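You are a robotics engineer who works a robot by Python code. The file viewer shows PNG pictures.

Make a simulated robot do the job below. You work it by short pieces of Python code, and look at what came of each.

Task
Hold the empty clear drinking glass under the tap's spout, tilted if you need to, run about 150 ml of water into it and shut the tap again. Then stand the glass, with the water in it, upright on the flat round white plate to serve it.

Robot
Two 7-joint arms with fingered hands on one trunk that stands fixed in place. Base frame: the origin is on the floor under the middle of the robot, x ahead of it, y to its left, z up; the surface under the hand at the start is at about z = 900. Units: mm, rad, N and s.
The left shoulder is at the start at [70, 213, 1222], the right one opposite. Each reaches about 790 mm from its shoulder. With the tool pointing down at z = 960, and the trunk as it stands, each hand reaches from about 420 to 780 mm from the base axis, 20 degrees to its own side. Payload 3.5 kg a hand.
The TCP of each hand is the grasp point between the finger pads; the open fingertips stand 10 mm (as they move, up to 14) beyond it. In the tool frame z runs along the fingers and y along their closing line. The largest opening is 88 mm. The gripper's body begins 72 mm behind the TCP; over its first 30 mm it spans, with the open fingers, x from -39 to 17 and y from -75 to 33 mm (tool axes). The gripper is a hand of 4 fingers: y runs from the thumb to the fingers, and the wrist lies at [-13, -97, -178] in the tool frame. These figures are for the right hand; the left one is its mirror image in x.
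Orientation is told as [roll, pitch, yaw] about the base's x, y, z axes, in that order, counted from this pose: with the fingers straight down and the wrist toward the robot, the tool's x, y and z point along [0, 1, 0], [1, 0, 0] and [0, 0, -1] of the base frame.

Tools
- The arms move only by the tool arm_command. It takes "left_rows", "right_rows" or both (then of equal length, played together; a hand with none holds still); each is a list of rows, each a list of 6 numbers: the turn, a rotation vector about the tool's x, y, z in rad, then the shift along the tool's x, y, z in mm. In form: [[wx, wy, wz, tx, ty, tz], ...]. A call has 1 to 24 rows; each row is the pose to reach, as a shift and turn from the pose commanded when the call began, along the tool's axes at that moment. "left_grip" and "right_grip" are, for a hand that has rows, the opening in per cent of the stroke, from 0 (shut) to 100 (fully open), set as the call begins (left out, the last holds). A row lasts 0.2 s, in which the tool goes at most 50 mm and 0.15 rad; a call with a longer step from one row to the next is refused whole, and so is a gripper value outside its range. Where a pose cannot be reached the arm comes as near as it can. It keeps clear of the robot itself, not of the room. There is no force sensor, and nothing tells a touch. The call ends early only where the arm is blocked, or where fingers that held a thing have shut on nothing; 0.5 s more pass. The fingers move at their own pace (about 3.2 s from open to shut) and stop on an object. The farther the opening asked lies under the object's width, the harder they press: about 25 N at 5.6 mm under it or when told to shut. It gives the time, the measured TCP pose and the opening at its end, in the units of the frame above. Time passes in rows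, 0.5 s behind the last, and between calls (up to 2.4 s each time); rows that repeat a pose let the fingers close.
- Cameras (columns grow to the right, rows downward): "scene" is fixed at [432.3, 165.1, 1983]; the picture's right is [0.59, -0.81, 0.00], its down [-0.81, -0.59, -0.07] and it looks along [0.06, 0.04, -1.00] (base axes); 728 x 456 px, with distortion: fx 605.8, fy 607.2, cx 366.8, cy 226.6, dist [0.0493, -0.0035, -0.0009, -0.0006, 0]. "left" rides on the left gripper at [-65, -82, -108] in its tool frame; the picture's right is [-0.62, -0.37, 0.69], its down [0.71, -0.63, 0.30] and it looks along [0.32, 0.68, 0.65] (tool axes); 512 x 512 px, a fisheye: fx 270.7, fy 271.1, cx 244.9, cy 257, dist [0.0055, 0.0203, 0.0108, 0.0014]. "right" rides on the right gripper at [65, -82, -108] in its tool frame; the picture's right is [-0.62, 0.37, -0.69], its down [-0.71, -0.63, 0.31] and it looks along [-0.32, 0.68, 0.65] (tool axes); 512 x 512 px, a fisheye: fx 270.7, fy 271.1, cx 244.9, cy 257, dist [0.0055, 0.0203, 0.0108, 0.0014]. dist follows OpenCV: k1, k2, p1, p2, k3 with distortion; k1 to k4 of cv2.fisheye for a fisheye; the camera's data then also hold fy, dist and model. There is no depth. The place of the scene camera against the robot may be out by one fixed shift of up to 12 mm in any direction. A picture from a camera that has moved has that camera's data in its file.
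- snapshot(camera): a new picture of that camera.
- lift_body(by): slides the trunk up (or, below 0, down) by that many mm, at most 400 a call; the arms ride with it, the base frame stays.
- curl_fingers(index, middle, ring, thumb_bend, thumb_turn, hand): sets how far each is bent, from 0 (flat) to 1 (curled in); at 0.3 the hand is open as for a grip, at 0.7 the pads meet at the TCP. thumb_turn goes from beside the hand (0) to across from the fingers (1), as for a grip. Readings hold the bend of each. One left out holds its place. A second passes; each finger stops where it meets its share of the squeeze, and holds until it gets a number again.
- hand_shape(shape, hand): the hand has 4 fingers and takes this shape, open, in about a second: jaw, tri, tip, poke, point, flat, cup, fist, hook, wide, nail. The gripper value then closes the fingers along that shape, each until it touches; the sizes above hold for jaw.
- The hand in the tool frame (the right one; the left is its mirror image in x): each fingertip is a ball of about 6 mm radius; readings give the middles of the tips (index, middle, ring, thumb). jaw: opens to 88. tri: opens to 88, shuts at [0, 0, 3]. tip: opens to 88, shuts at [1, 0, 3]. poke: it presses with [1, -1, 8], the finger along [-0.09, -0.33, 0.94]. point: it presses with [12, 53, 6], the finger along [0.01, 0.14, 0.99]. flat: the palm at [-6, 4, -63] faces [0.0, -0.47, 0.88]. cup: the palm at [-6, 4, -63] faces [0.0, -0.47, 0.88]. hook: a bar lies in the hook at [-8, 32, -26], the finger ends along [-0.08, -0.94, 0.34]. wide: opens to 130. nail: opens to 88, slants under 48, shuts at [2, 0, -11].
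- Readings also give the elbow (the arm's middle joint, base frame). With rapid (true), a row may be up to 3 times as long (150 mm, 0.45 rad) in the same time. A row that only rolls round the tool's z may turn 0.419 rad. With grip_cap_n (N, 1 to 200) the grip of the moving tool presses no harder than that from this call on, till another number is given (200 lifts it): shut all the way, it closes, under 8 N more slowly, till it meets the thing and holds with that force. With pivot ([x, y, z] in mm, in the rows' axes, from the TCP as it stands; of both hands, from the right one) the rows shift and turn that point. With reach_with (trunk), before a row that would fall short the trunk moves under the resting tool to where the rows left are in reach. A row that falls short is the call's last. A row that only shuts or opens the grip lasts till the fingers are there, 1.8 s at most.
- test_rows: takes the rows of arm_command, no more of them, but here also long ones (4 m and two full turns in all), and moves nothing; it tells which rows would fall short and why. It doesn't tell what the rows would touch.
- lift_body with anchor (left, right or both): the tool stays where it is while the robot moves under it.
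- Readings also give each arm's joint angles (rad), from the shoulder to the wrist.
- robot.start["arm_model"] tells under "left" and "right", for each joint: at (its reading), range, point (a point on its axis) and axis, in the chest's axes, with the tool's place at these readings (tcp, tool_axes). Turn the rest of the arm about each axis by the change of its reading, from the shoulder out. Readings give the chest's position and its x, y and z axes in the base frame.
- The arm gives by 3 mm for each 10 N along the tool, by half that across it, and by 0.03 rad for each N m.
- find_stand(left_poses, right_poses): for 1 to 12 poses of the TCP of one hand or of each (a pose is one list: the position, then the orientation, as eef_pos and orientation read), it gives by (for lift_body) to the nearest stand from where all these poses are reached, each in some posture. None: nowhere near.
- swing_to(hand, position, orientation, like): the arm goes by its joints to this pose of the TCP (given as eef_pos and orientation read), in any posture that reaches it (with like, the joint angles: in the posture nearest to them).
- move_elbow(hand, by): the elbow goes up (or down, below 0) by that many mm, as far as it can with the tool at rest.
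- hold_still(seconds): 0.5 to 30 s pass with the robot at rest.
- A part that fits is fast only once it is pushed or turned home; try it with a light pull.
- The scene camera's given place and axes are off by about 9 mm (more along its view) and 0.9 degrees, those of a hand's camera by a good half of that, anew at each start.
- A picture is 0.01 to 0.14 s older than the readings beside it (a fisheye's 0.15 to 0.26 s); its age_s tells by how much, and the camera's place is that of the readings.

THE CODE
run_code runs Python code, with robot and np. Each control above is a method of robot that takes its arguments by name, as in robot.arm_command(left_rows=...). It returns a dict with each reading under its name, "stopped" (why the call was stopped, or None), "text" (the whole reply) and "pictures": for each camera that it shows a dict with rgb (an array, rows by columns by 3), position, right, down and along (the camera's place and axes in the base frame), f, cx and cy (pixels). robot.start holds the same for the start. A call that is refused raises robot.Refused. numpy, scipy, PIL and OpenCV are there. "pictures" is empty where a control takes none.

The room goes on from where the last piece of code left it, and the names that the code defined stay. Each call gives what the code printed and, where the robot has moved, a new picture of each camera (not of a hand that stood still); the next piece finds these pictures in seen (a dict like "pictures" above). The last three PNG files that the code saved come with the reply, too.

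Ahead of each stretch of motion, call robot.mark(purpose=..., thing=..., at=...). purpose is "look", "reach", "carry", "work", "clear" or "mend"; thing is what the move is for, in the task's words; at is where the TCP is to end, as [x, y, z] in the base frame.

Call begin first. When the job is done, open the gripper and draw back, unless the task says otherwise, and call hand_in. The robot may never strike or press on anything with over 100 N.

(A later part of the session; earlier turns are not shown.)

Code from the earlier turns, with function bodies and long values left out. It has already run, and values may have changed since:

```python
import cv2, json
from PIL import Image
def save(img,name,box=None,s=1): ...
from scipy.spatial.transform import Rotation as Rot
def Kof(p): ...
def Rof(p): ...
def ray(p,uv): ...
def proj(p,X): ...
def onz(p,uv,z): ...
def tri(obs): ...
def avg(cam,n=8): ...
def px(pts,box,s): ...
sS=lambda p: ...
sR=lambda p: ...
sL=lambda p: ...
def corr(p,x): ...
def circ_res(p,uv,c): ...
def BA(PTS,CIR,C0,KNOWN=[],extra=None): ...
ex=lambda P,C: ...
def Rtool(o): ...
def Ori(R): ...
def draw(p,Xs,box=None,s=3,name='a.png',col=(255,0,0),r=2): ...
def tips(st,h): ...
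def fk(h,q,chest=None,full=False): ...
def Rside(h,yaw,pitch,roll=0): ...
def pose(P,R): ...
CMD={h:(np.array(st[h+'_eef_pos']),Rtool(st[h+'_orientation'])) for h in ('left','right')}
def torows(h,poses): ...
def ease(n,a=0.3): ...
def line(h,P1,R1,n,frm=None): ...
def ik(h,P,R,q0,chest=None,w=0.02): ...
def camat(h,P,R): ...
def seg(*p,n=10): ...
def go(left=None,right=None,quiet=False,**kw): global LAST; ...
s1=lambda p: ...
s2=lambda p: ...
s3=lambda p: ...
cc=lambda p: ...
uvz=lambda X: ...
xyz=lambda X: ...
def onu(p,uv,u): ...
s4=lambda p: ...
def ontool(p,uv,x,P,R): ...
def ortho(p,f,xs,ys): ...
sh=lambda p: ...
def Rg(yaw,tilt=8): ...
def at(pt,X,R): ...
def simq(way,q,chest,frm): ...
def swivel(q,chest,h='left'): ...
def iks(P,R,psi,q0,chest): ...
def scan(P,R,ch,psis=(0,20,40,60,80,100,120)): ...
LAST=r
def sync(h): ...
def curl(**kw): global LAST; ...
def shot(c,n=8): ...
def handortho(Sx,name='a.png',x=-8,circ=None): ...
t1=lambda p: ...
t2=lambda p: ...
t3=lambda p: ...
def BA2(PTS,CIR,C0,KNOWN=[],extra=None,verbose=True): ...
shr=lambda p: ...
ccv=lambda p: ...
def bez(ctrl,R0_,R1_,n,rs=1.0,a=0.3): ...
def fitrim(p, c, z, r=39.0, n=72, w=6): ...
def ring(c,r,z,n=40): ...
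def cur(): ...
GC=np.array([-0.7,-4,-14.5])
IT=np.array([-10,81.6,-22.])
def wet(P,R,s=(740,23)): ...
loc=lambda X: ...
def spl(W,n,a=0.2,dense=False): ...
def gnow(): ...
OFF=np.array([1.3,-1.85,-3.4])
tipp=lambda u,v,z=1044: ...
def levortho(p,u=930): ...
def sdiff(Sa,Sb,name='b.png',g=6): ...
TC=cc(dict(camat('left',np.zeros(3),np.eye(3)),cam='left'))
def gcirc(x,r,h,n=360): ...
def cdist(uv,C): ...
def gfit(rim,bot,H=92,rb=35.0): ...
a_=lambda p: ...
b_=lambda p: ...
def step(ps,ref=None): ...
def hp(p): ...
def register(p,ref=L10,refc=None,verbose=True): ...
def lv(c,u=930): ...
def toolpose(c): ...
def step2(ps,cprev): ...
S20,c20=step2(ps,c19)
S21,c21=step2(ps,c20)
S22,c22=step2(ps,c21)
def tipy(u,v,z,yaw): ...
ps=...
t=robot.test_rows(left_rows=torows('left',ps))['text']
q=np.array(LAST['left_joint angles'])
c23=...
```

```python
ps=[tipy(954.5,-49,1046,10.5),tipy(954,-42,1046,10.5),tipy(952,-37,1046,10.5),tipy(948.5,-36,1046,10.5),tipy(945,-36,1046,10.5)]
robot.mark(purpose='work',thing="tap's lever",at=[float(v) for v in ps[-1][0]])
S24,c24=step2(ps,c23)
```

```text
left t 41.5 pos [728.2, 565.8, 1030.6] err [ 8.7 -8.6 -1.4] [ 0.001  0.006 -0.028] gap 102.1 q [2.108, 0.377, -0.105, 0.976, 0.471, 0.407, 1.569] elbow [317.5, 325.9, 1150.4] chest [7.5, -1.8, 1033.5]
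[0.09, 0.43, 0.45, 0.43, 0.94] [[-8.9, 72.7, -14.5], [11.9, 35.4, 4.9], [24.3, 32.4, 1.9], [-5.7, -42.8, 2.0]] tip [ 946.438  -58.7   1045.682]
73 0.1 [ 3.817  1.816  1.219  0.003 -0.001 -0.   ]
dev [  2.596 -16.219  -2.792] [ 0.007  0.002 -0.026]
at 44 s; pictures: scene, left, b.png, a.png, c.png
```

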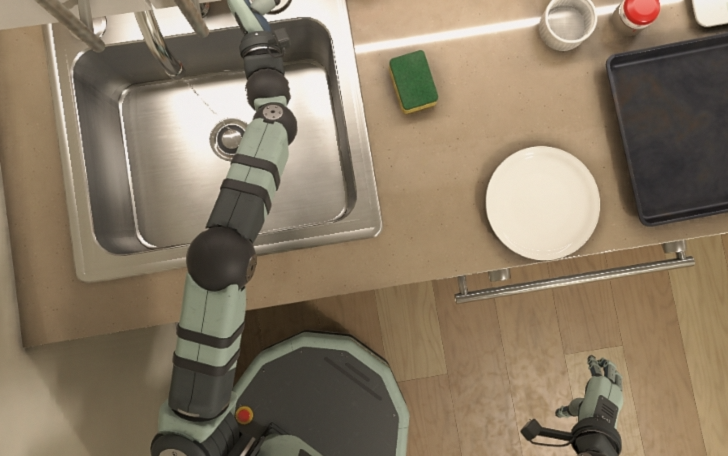

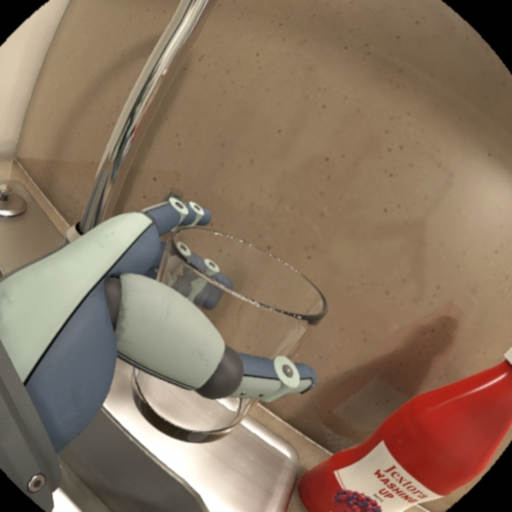

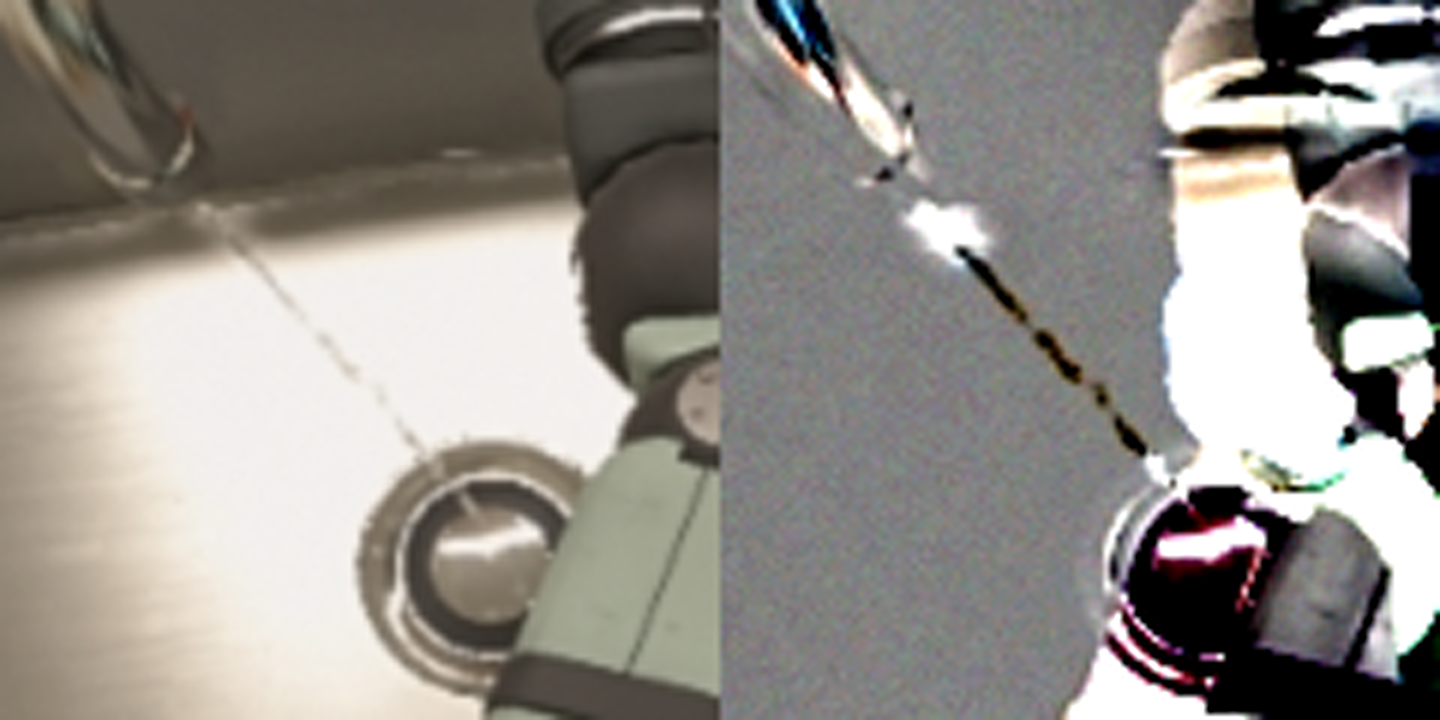

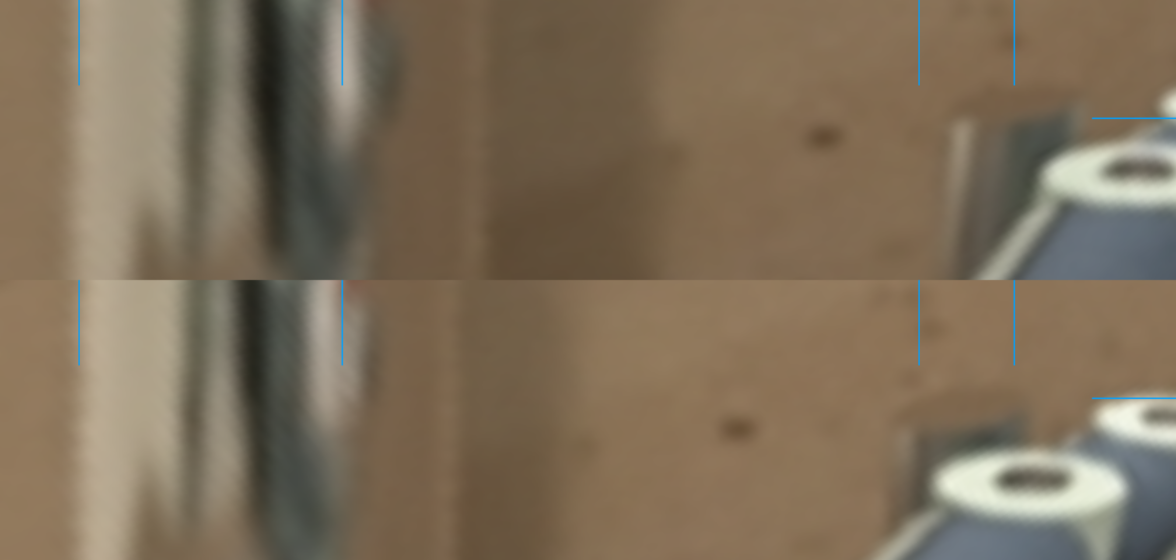

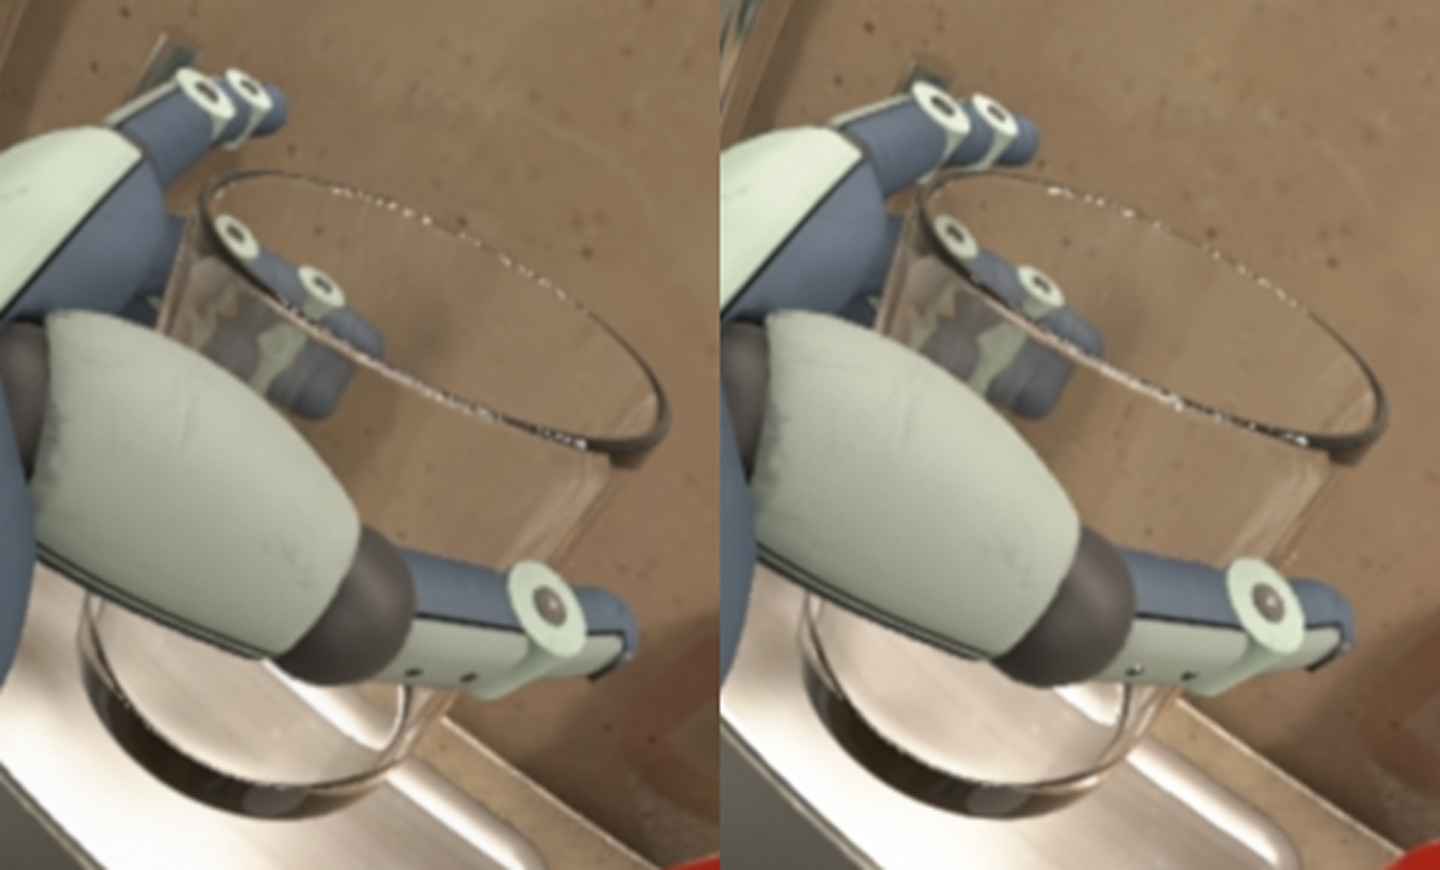

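```python
c_=lambda p:px(np.array(p)-[720,0],(105,170),3)
g24=gfit(c_([(975,172),(935,186),(921,207),(950,260),(1020,320),(1150,388),(1260,432),(1340,446),(1382,415),(1355,345),(1290,285),(1200,235),(1130,212),(1055,190)]),c_([(803,665),(835,752),(910,805),(1000,820),(1070,808)]))
def gax(g): a=np.array([-1,g[3],g[4]]); return a/np.linalg.norm(a)
def levelrot(g):
    n=Rg(0).T@[0,0,1]; a=gax(g); k=np.cross(a,n); return k/np.linalg.norm(k)*np.arccos(a@n)
def lvl(ps,g,w):
    rv=levelrot(g); out=[]
    for (P,R),wi in zip(ps,w):
        R2=R@Rot.from_rotvec(rv*wi).as_matrix(); out.append((P+R@GC-R2@GC,R2))
    return out
print('stream lands',uvz(onz(cc(S24),(229,130),735)),'glass centre',g24[:3]-22.5*gax(g24))
p0=[tipy(945,-47,1046,10.5),tipy(943,-60,1046,10.5)]
w0=np.r_[uvz(p0[-1][0]+p0[-1][1]@GC),10.5]
MID=[[703,-92,1035,-3],[648,-44,1040,-6],[657,18,1044,-2],[695,35,1046,2],[736,17,1046,3]]
W=[w0,w0+[-30,-6,0,-1]]+MID
print(w0,min(round(wet(*p)) for p in spl(W,80,dense=True)))
ps=p0+lvl(spl(W,12,0.15),g24,np.clip(np.arange(12)/8,0,1))
robot.mark(purpose='carry',thing='empty clear drinking glass',at=[float(v) for v in ps[-1][0]])
r=go(left=ps); print(r['left_bend'],r['left_fingertips']); T0=r['clock']
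F0=shot('left',4); SF0=shot('scene',2)
save(F0['rgb'],'a.png',(105,170,365,460),4.5); save(SF0['rgb'],'b.png',(110,20,270,170),6)
```

```text
rim c [-26.555   3.879 -20.763] axis [-0.965  0.207 -0.164] rms 1.1882995361750464 tilt vs nominal 8.909833763088393
stream lands [739.164  25.597 735.   ] glass centre [ -4.853  -0.775 -17.077]
[ 897.78  -131.031 1034.25    10.5  ] 17
left t 48.2 pos [518.6, 541.6, 1044.8] err [ 1.7 -1.2  1. ] [ 0.001  0.002 -0.002] gap 114.1 q [2.646, 0.211, -0.663, 2.061, 0.051, 0.997, 1.497] elbow [225.2, 290.6, 1272.1] chest [2.8, 0.1, 1033.5]
[0.0, 0.44, 0.45, 0.39, 0.96] [[-10.1, 80.4, -19.5], [11.9, 35.0, 5.3], [24.3, 32.4, 1.9], [-2.7, -46.6, 2.2]]
at 51 s; pictures: scene, left, a.png, b.png
```

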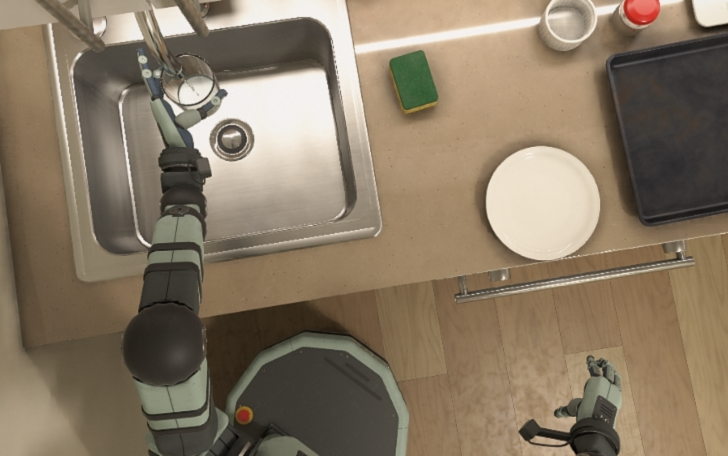

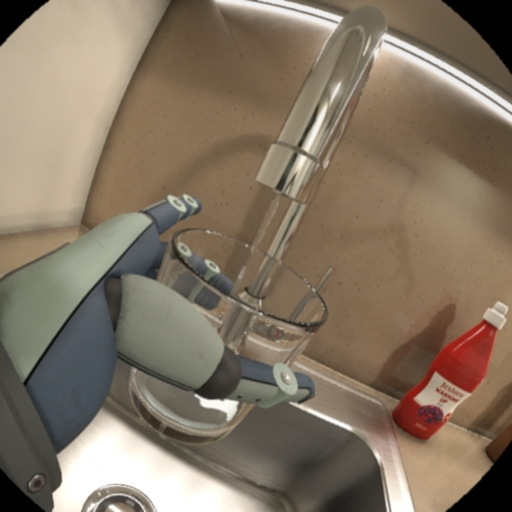

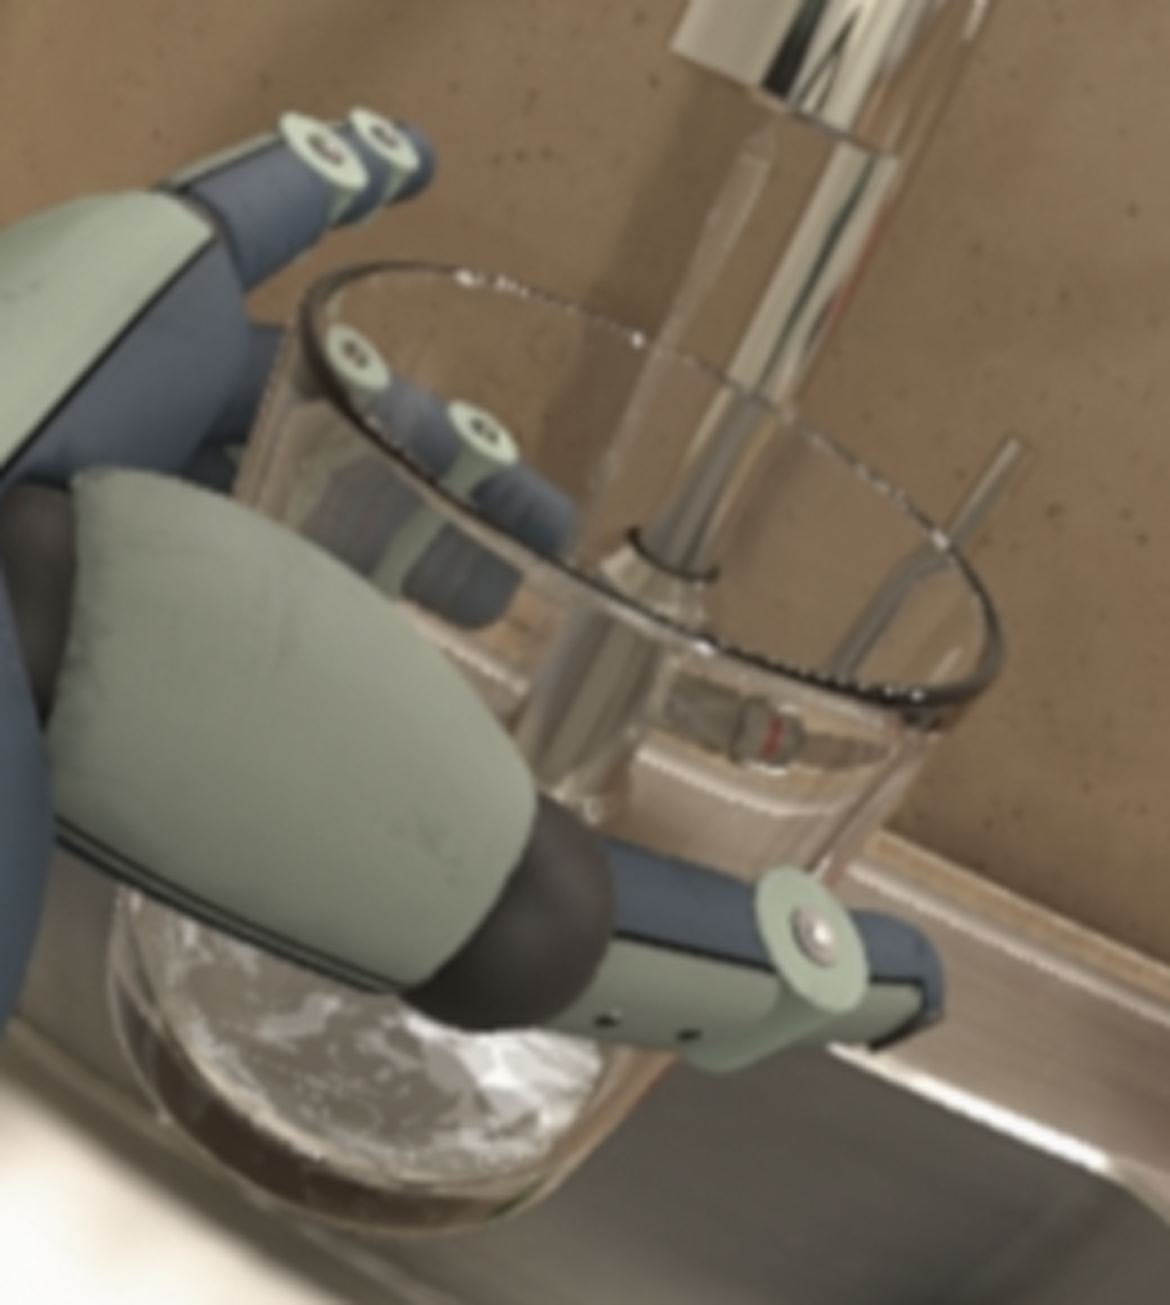

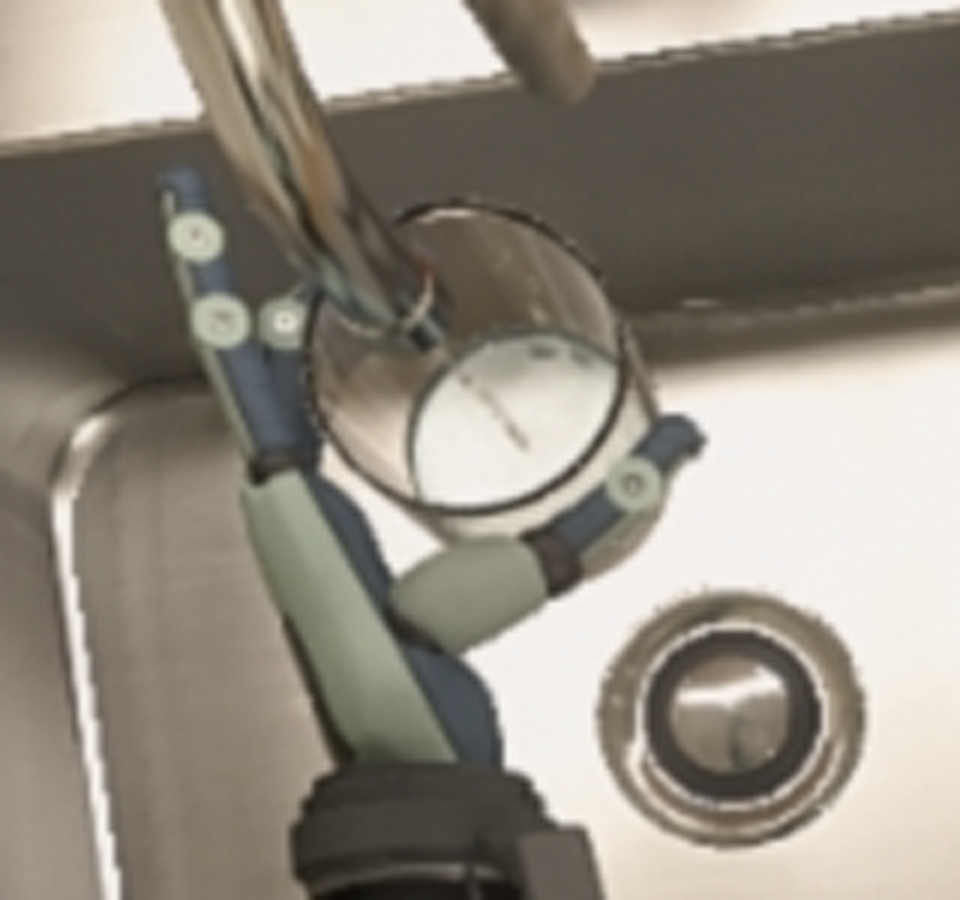

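```python
F1=dict(seen['left'],cam='left',st=LAST); SF1=dict(seen['scene'],cam='scene',st=LAST)
d_=lambda p:px(p,(105,170),4.5)
gF=gfit(d_([(410,264),(340,282),(310,320),(350,405),(470,502),(620,606),(760,665),(915,697),(992,655),(950,548),(860,465),(745,388),(637,340),(475,278)]),d_([(110,980),(165,1120),(280,1205),(410,1234),(510,1213)]))
RI0,RI1,HI=33.0,37.8,82.0
rin=lambda h:RI0+(RI1-RI0)*h/HI
vol=lambda h:np.pi*h*(RI0**2+RI0*rin(h)+rin(h)**2)/3/1000
print([(h,round(vol(h))) for h in (5,10,20,30,35,40,41,45,50)])
COL=[(255,0,0),(0,255,0),(0,120,255),(255,255,0),(255,0,255),(0,255,255)]
def levels(p,g,hs,box,s,name,n=48):
    img=cv2.resize(p['rgb'][box[1]:box[3],box[0]:box[2]],None,fx=s,fy=s,interpolation=cv2.INTER_CUBIC).copy()
    P,R=np.array(p['st']['left_eef_pos']),Rtool(p['st']['left_orientation'])
    if p['cam']=='scene':
        c=P+R@g[:3]; G=fitrim(cc(p),c[:2],c[2],38.5,w=4); P=P+np.r_[G[:2]-c[:2],0]; print('scene rim shift',G[:2]-c[:2],G[2],'axis',R@gax(g))
    for h,col in zip(hs,COL*3):
        C=gcirc(g,rin(h),HI-h,n); uv=proj(TC,C) if p['cam']=='left' else proj(cc(p),P+C@R.T)
        for u in uv: v=(u-box[:2]+.5)*s-.5; cv2.circle(img,(int(round(v[0])),int(round(v[1]))),2,col,-1)
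    Image.fromarray(img).save(name); return img
levels(F1,gF,[0,10,20,30,41],(115,215,340,455),5.5,'a.png')
levels(SF1,gF,[0,20,41],(150,45,235,130),14,'b.png');
```

```text
rim c [-25.025   2.858 -19.496] axis [-0.974  0.181 -0.134] rms 0.6638627264676592 tilt vs nominal 7.110003043532675
[(5, 17), (10, 35), (20, 71), (30, 108), (35, 127), (40, 147), (41, 151), (45, 167), (50, 187)]
scene rim shift [ 0.293 -1.024] 38.75871602696264 axis [ 0.033 -0.026  0.999]
at 51 s; pictures: a.png, b.png
```

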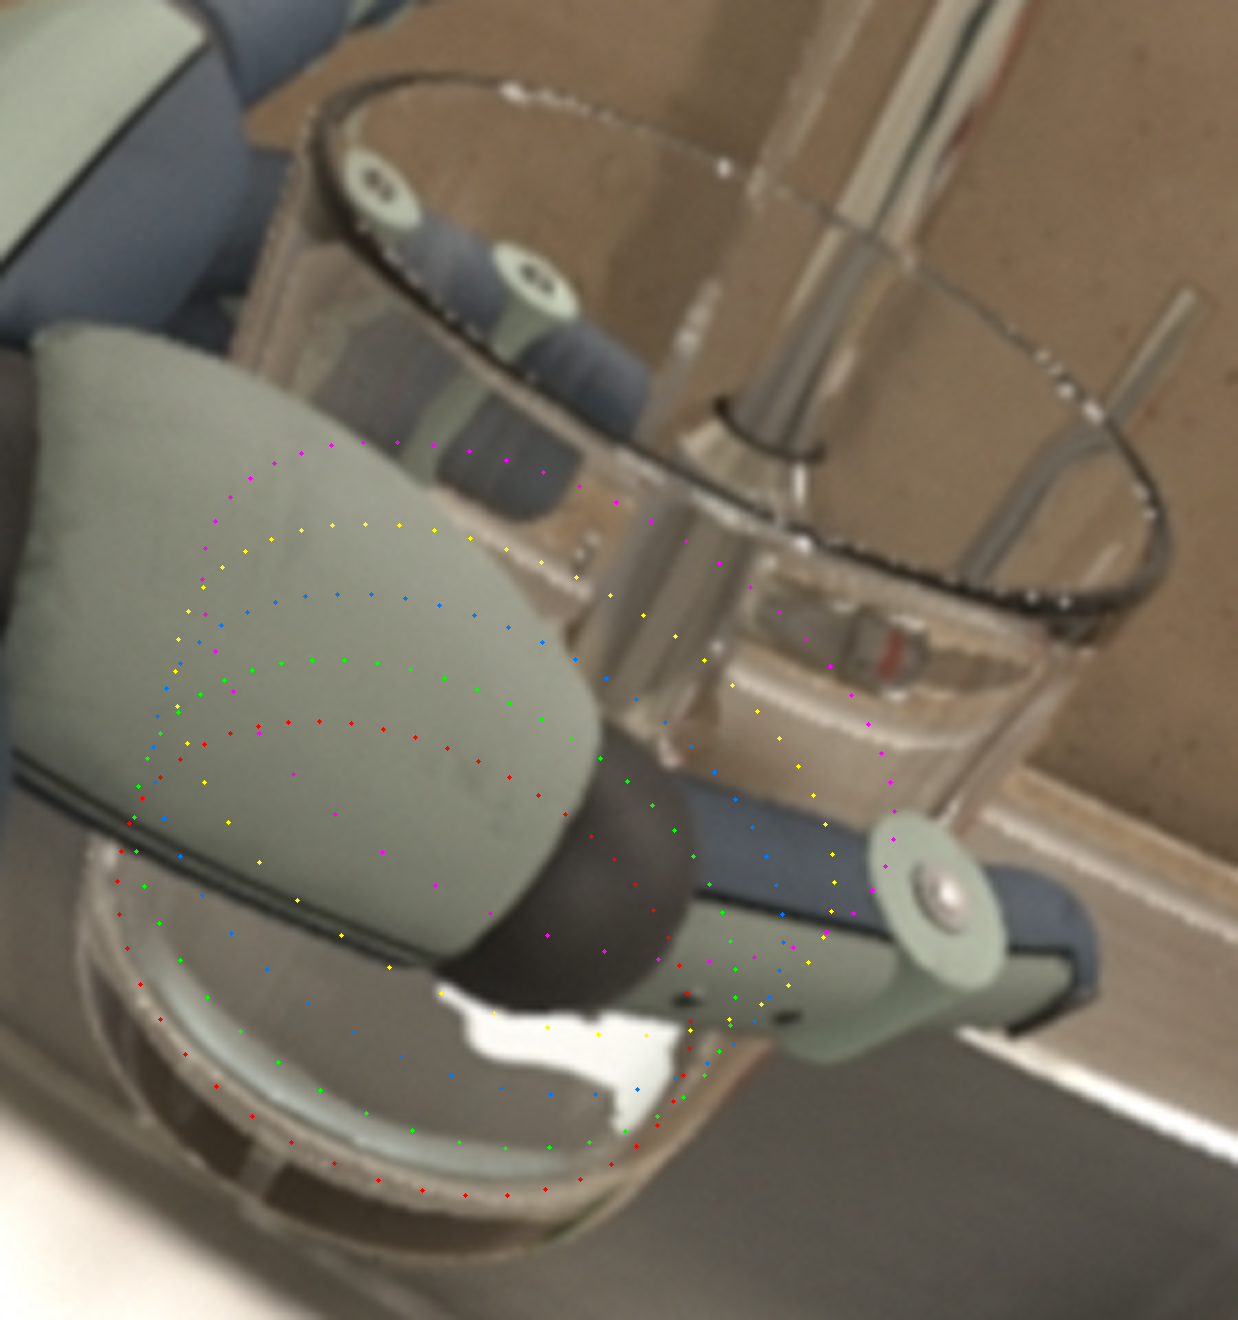

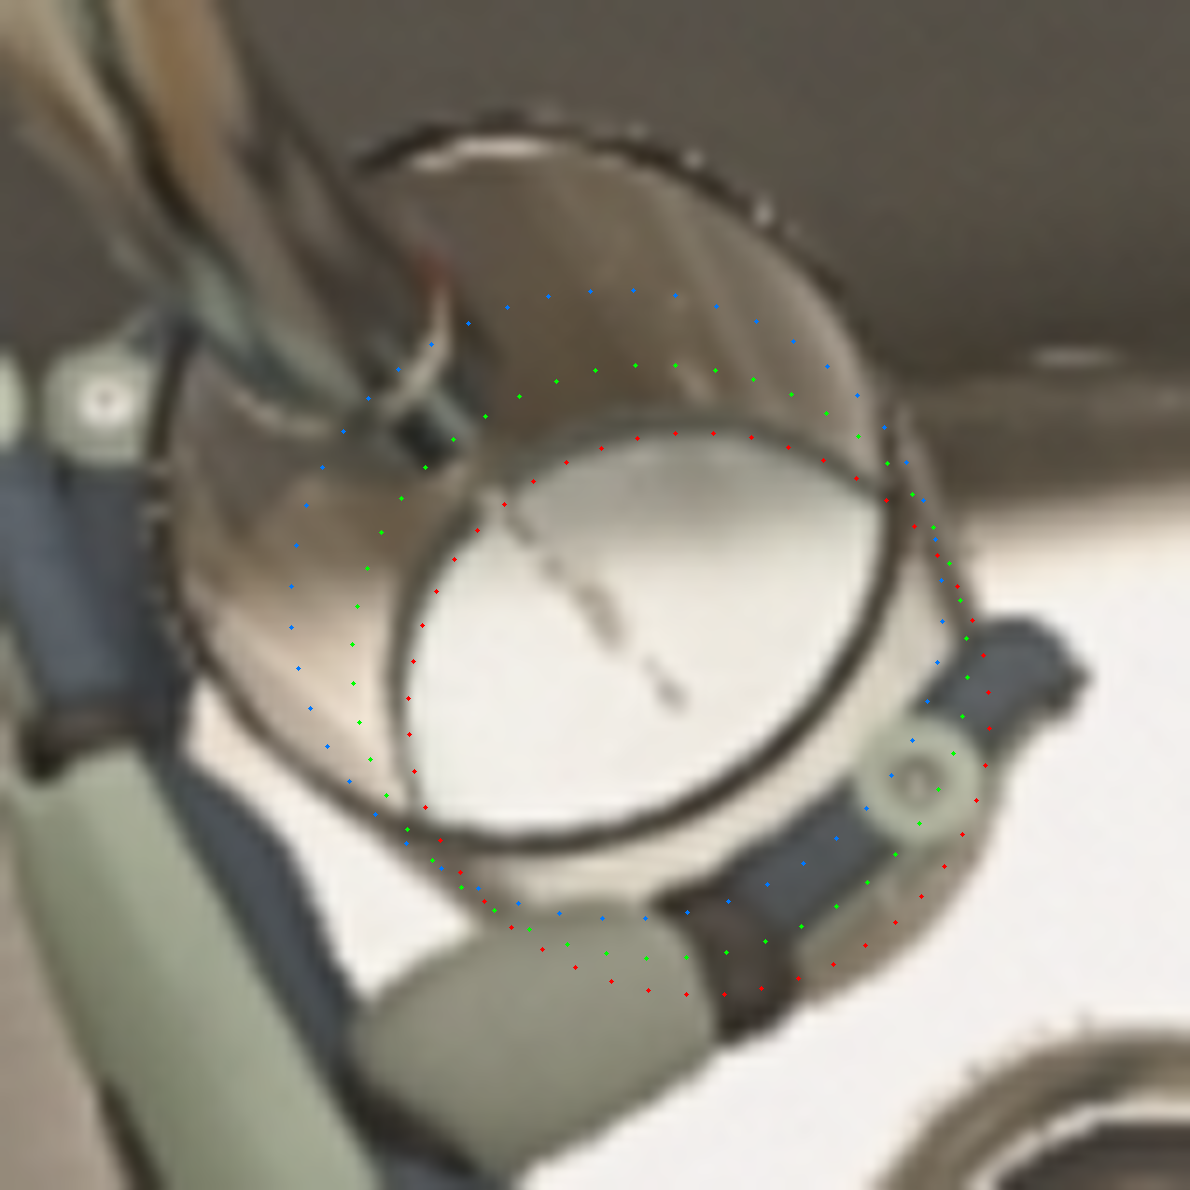

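```python
robot.mark(purpose='work',thing='water into the glass',at=[float(v) for v in CMD['left'][0]])
r=robot.hold_still(seconds=3.0); LAST=r; print(r['clock'])
r2=robot.snapshot(camera='left'); print({k:v for k,v in r2.items() if k!='pictures'})
F2=dict(r2['pictures']['left'],cam='left',st=LAST); SF2=shot('scene',1); print(F2['age_s'],F1['age_s'])
levels(F2,gF,[0,10,20,30,41],(115,215,340,455),5.5,'a.png');
```

```text
54.1
{'stopped': None, 'text': 'taken', 'taken': ''}
0.24 0.216
at 55 s; pictures: scene, a.png
```

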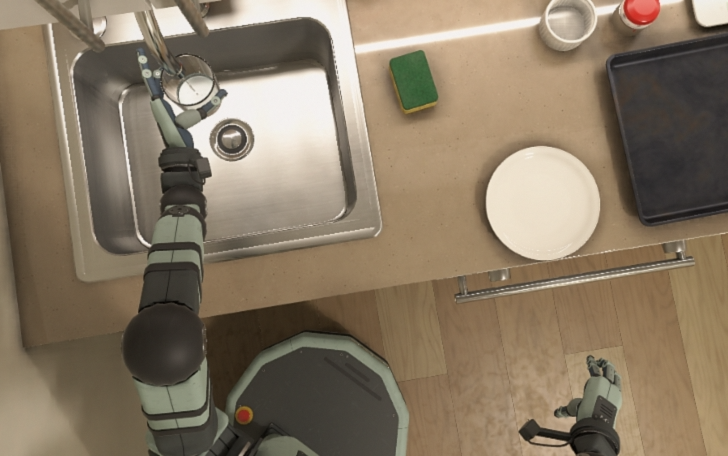

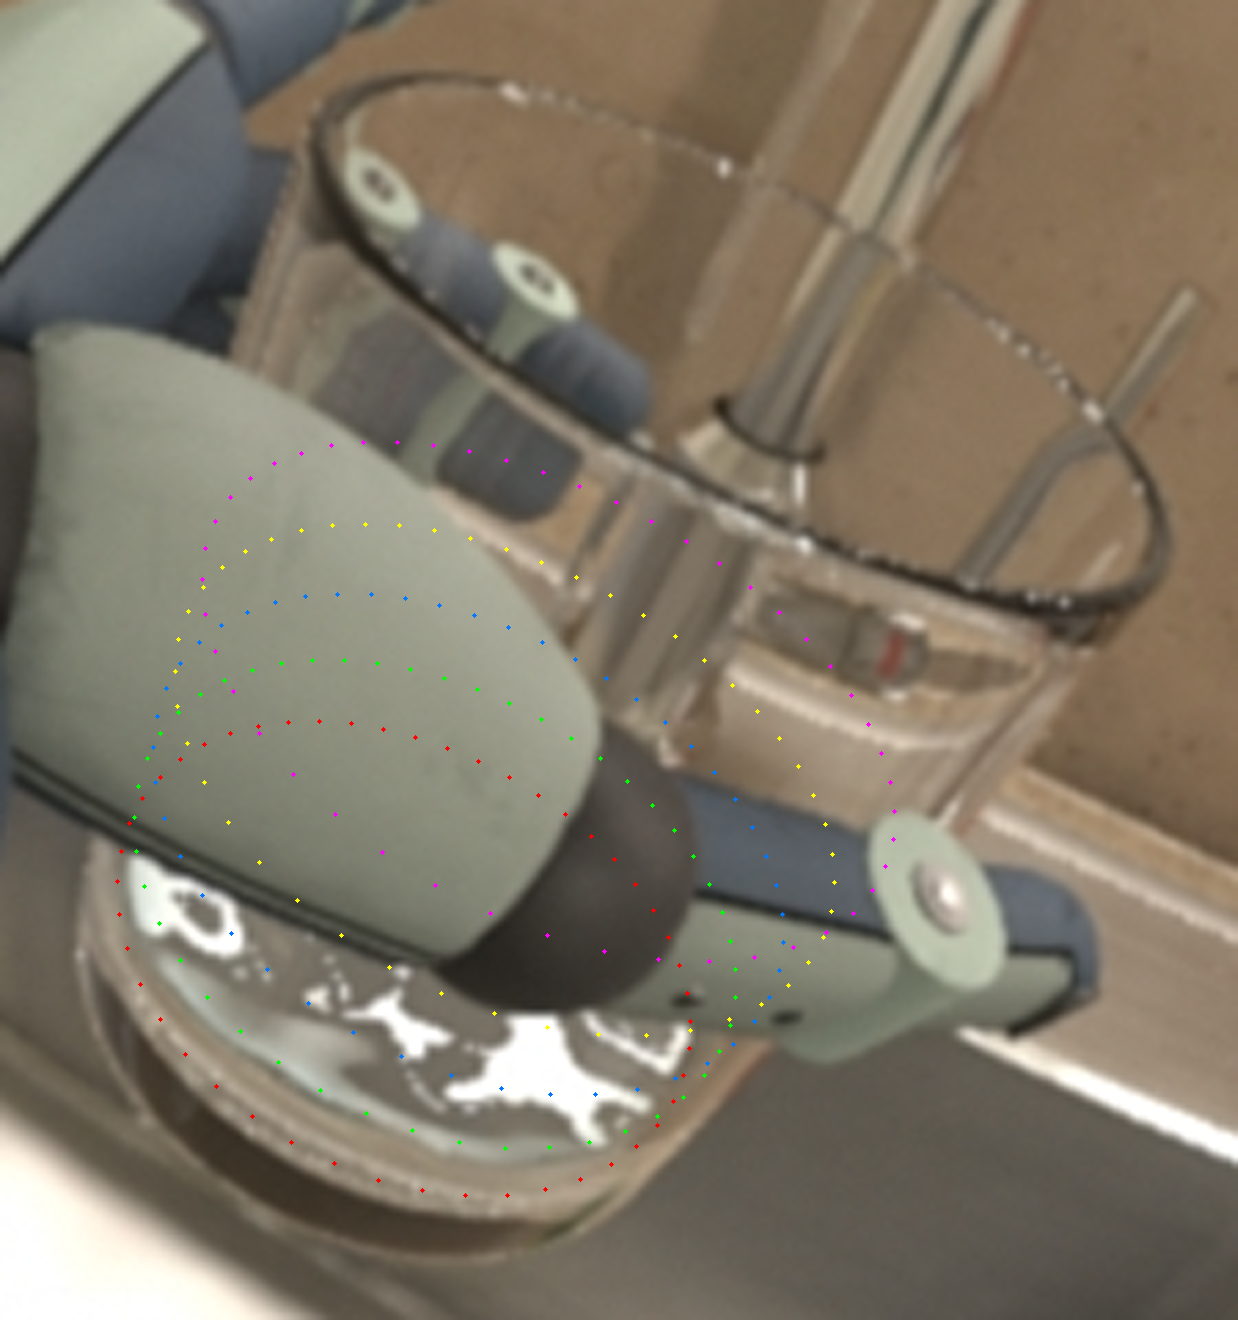

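```python
r=robot.hold_still(seconds=14.0); LAST=r; print(r['clock'],r['left_bend'])
F3=shot('left',1); SF3=shot('scene',1)
levels(F3,gF,[0,10,20,30,41],(115,215,340,455),5.5,'a.png');
levels(SF3,gF,[0,20,41],(150,45,235,130),14,'b.png');
```

```text
72.0 [0.0, 0.44, 0.45, 0.39, 0.96]
scene rim shift [-0.979 -1.257] 38.67512235270292 axis [ 0.033 -0.026  0.999]
at 73 s; pictures: scene, a.png, b.png
```

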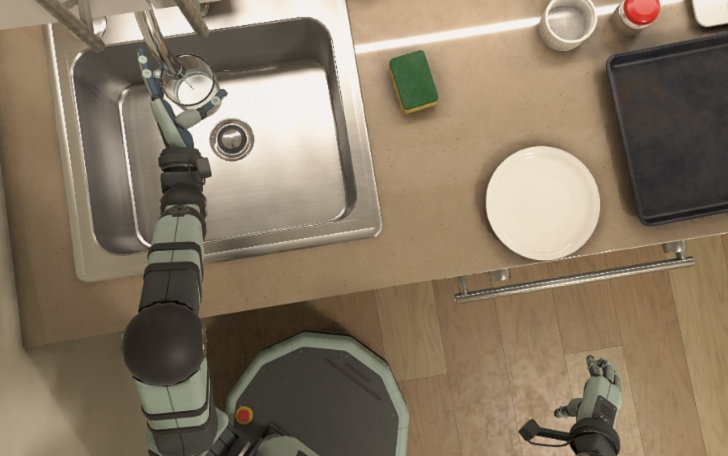

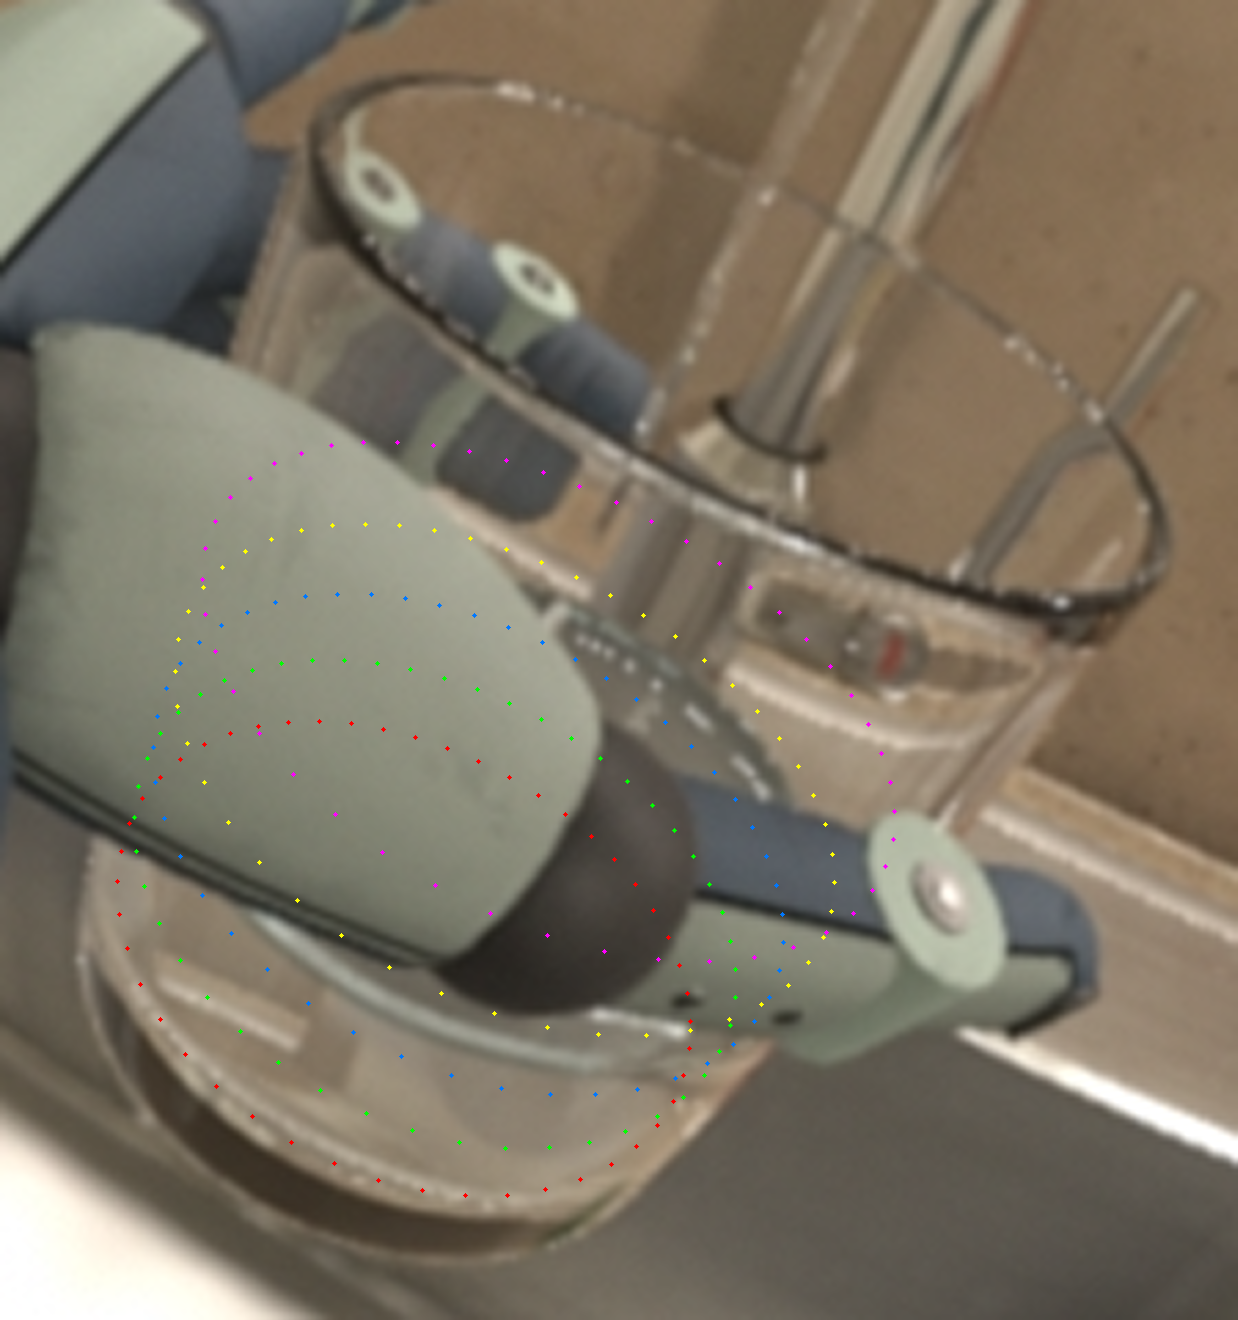

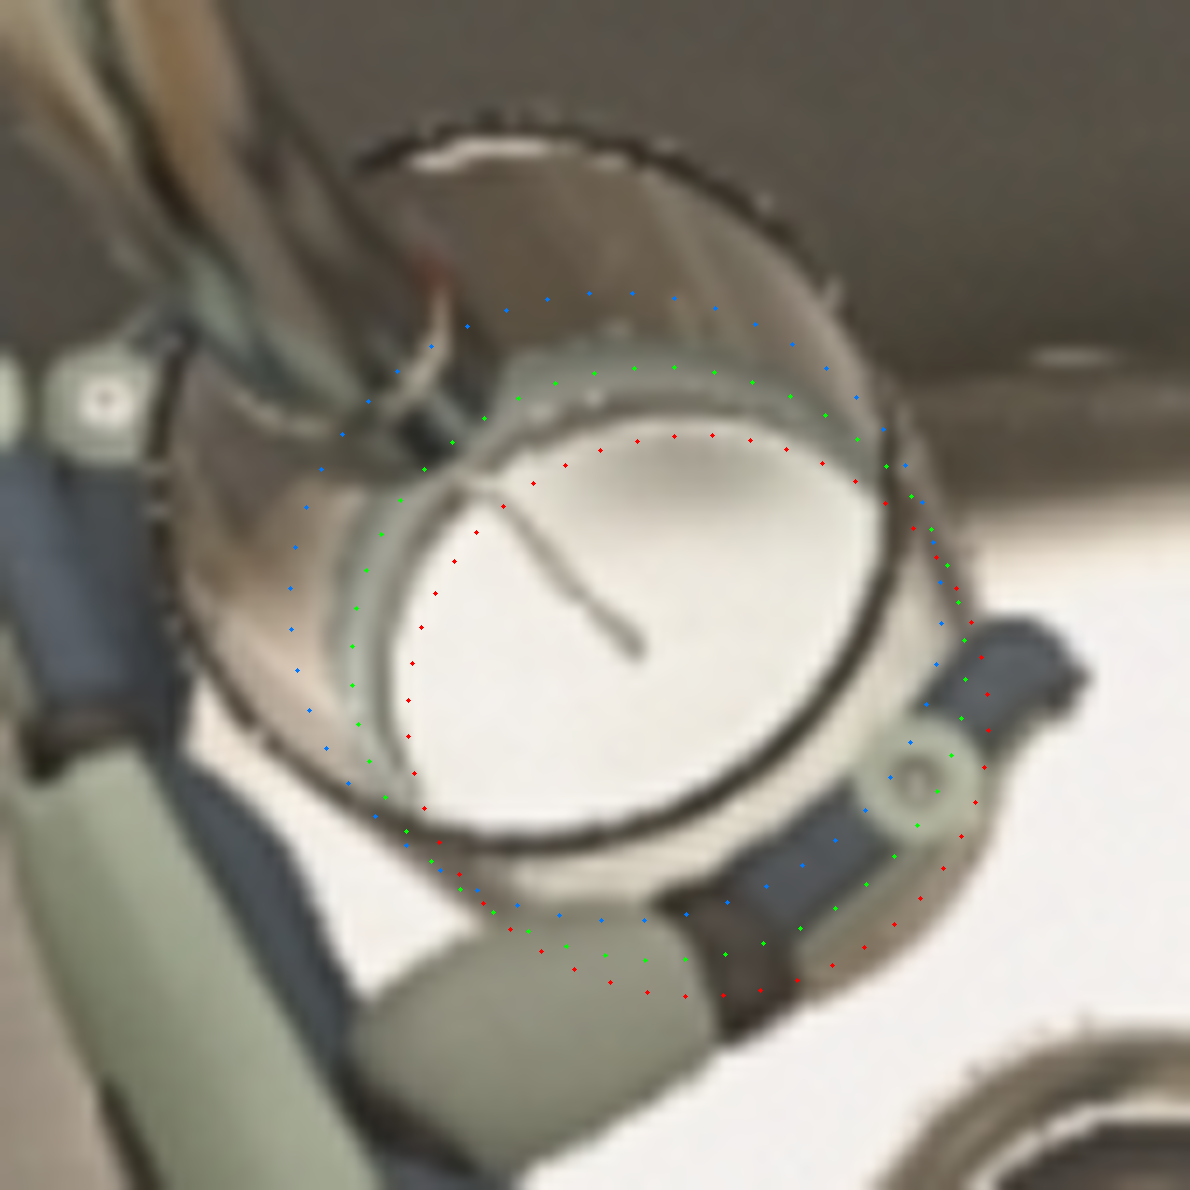

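```python
r=robot.hold_still(seconds=8.0); LAST=r; print(r['clock'],r['left_bend'])
F4=shot('left',1); SF4=shot('scene',1)
levels(F4,gF,[0,30,35,40,45],(115,215,340,455),5.5,'a.png');
levels(SF4,gF,[0,30,40],(150,45,235,130),14,'b.png');
LV=Rot.from_rotvec(levelrot(g24)).as_matrix()
Rv=lambda yaw:Rg(yaw)@LV
tipv=lambda u,v,z,yaw=-2.5:at(IT,xyz(np.array([u,v,z])-OFF),Rv(yaw))
pe=tipv(902,-43,1046); we=np.r_[uvz(pe[0]+pe[1]@GC),-2.5]
WB=[MID[-1],[695,33,1046,2],[655,16,1044,-2],[646,-46,1038,-6],[702,-97,1028,-4],we+[-45,-3,0,0],we]
dn=lvl(spl(WB,80,dense=True),g24,np.ones(80)); print(we,[round(wet(*p)) for p in dn][::2]); print(uvz(pe[0]+pe[1]@[13,-97,-178]))
```

```text
83.9 [0.0, 0.44, 0.45, 0.39, 0.96]
scene rim shift [-1.103 -1.323] 38.662012979484665 axis [ 0.033 -0.026  0.999]
[ 843.346  -99.475 1021.492   -2.5  ] [37, 29, 23, 18, 17, 19, 23, 28, 32, 37, 42, 44, 39, 36, 33, 30, 28, 29, 32, 36, 40, 43, 46, 50, 55, 59, 62, 63, 63, 61, 58, 55, 53, 53, 54, 55, 55, 51, 48, 45]
[ 664.839  -38.879 1015.823]
at 85 s; pictures: scene, a.png, b.png
```

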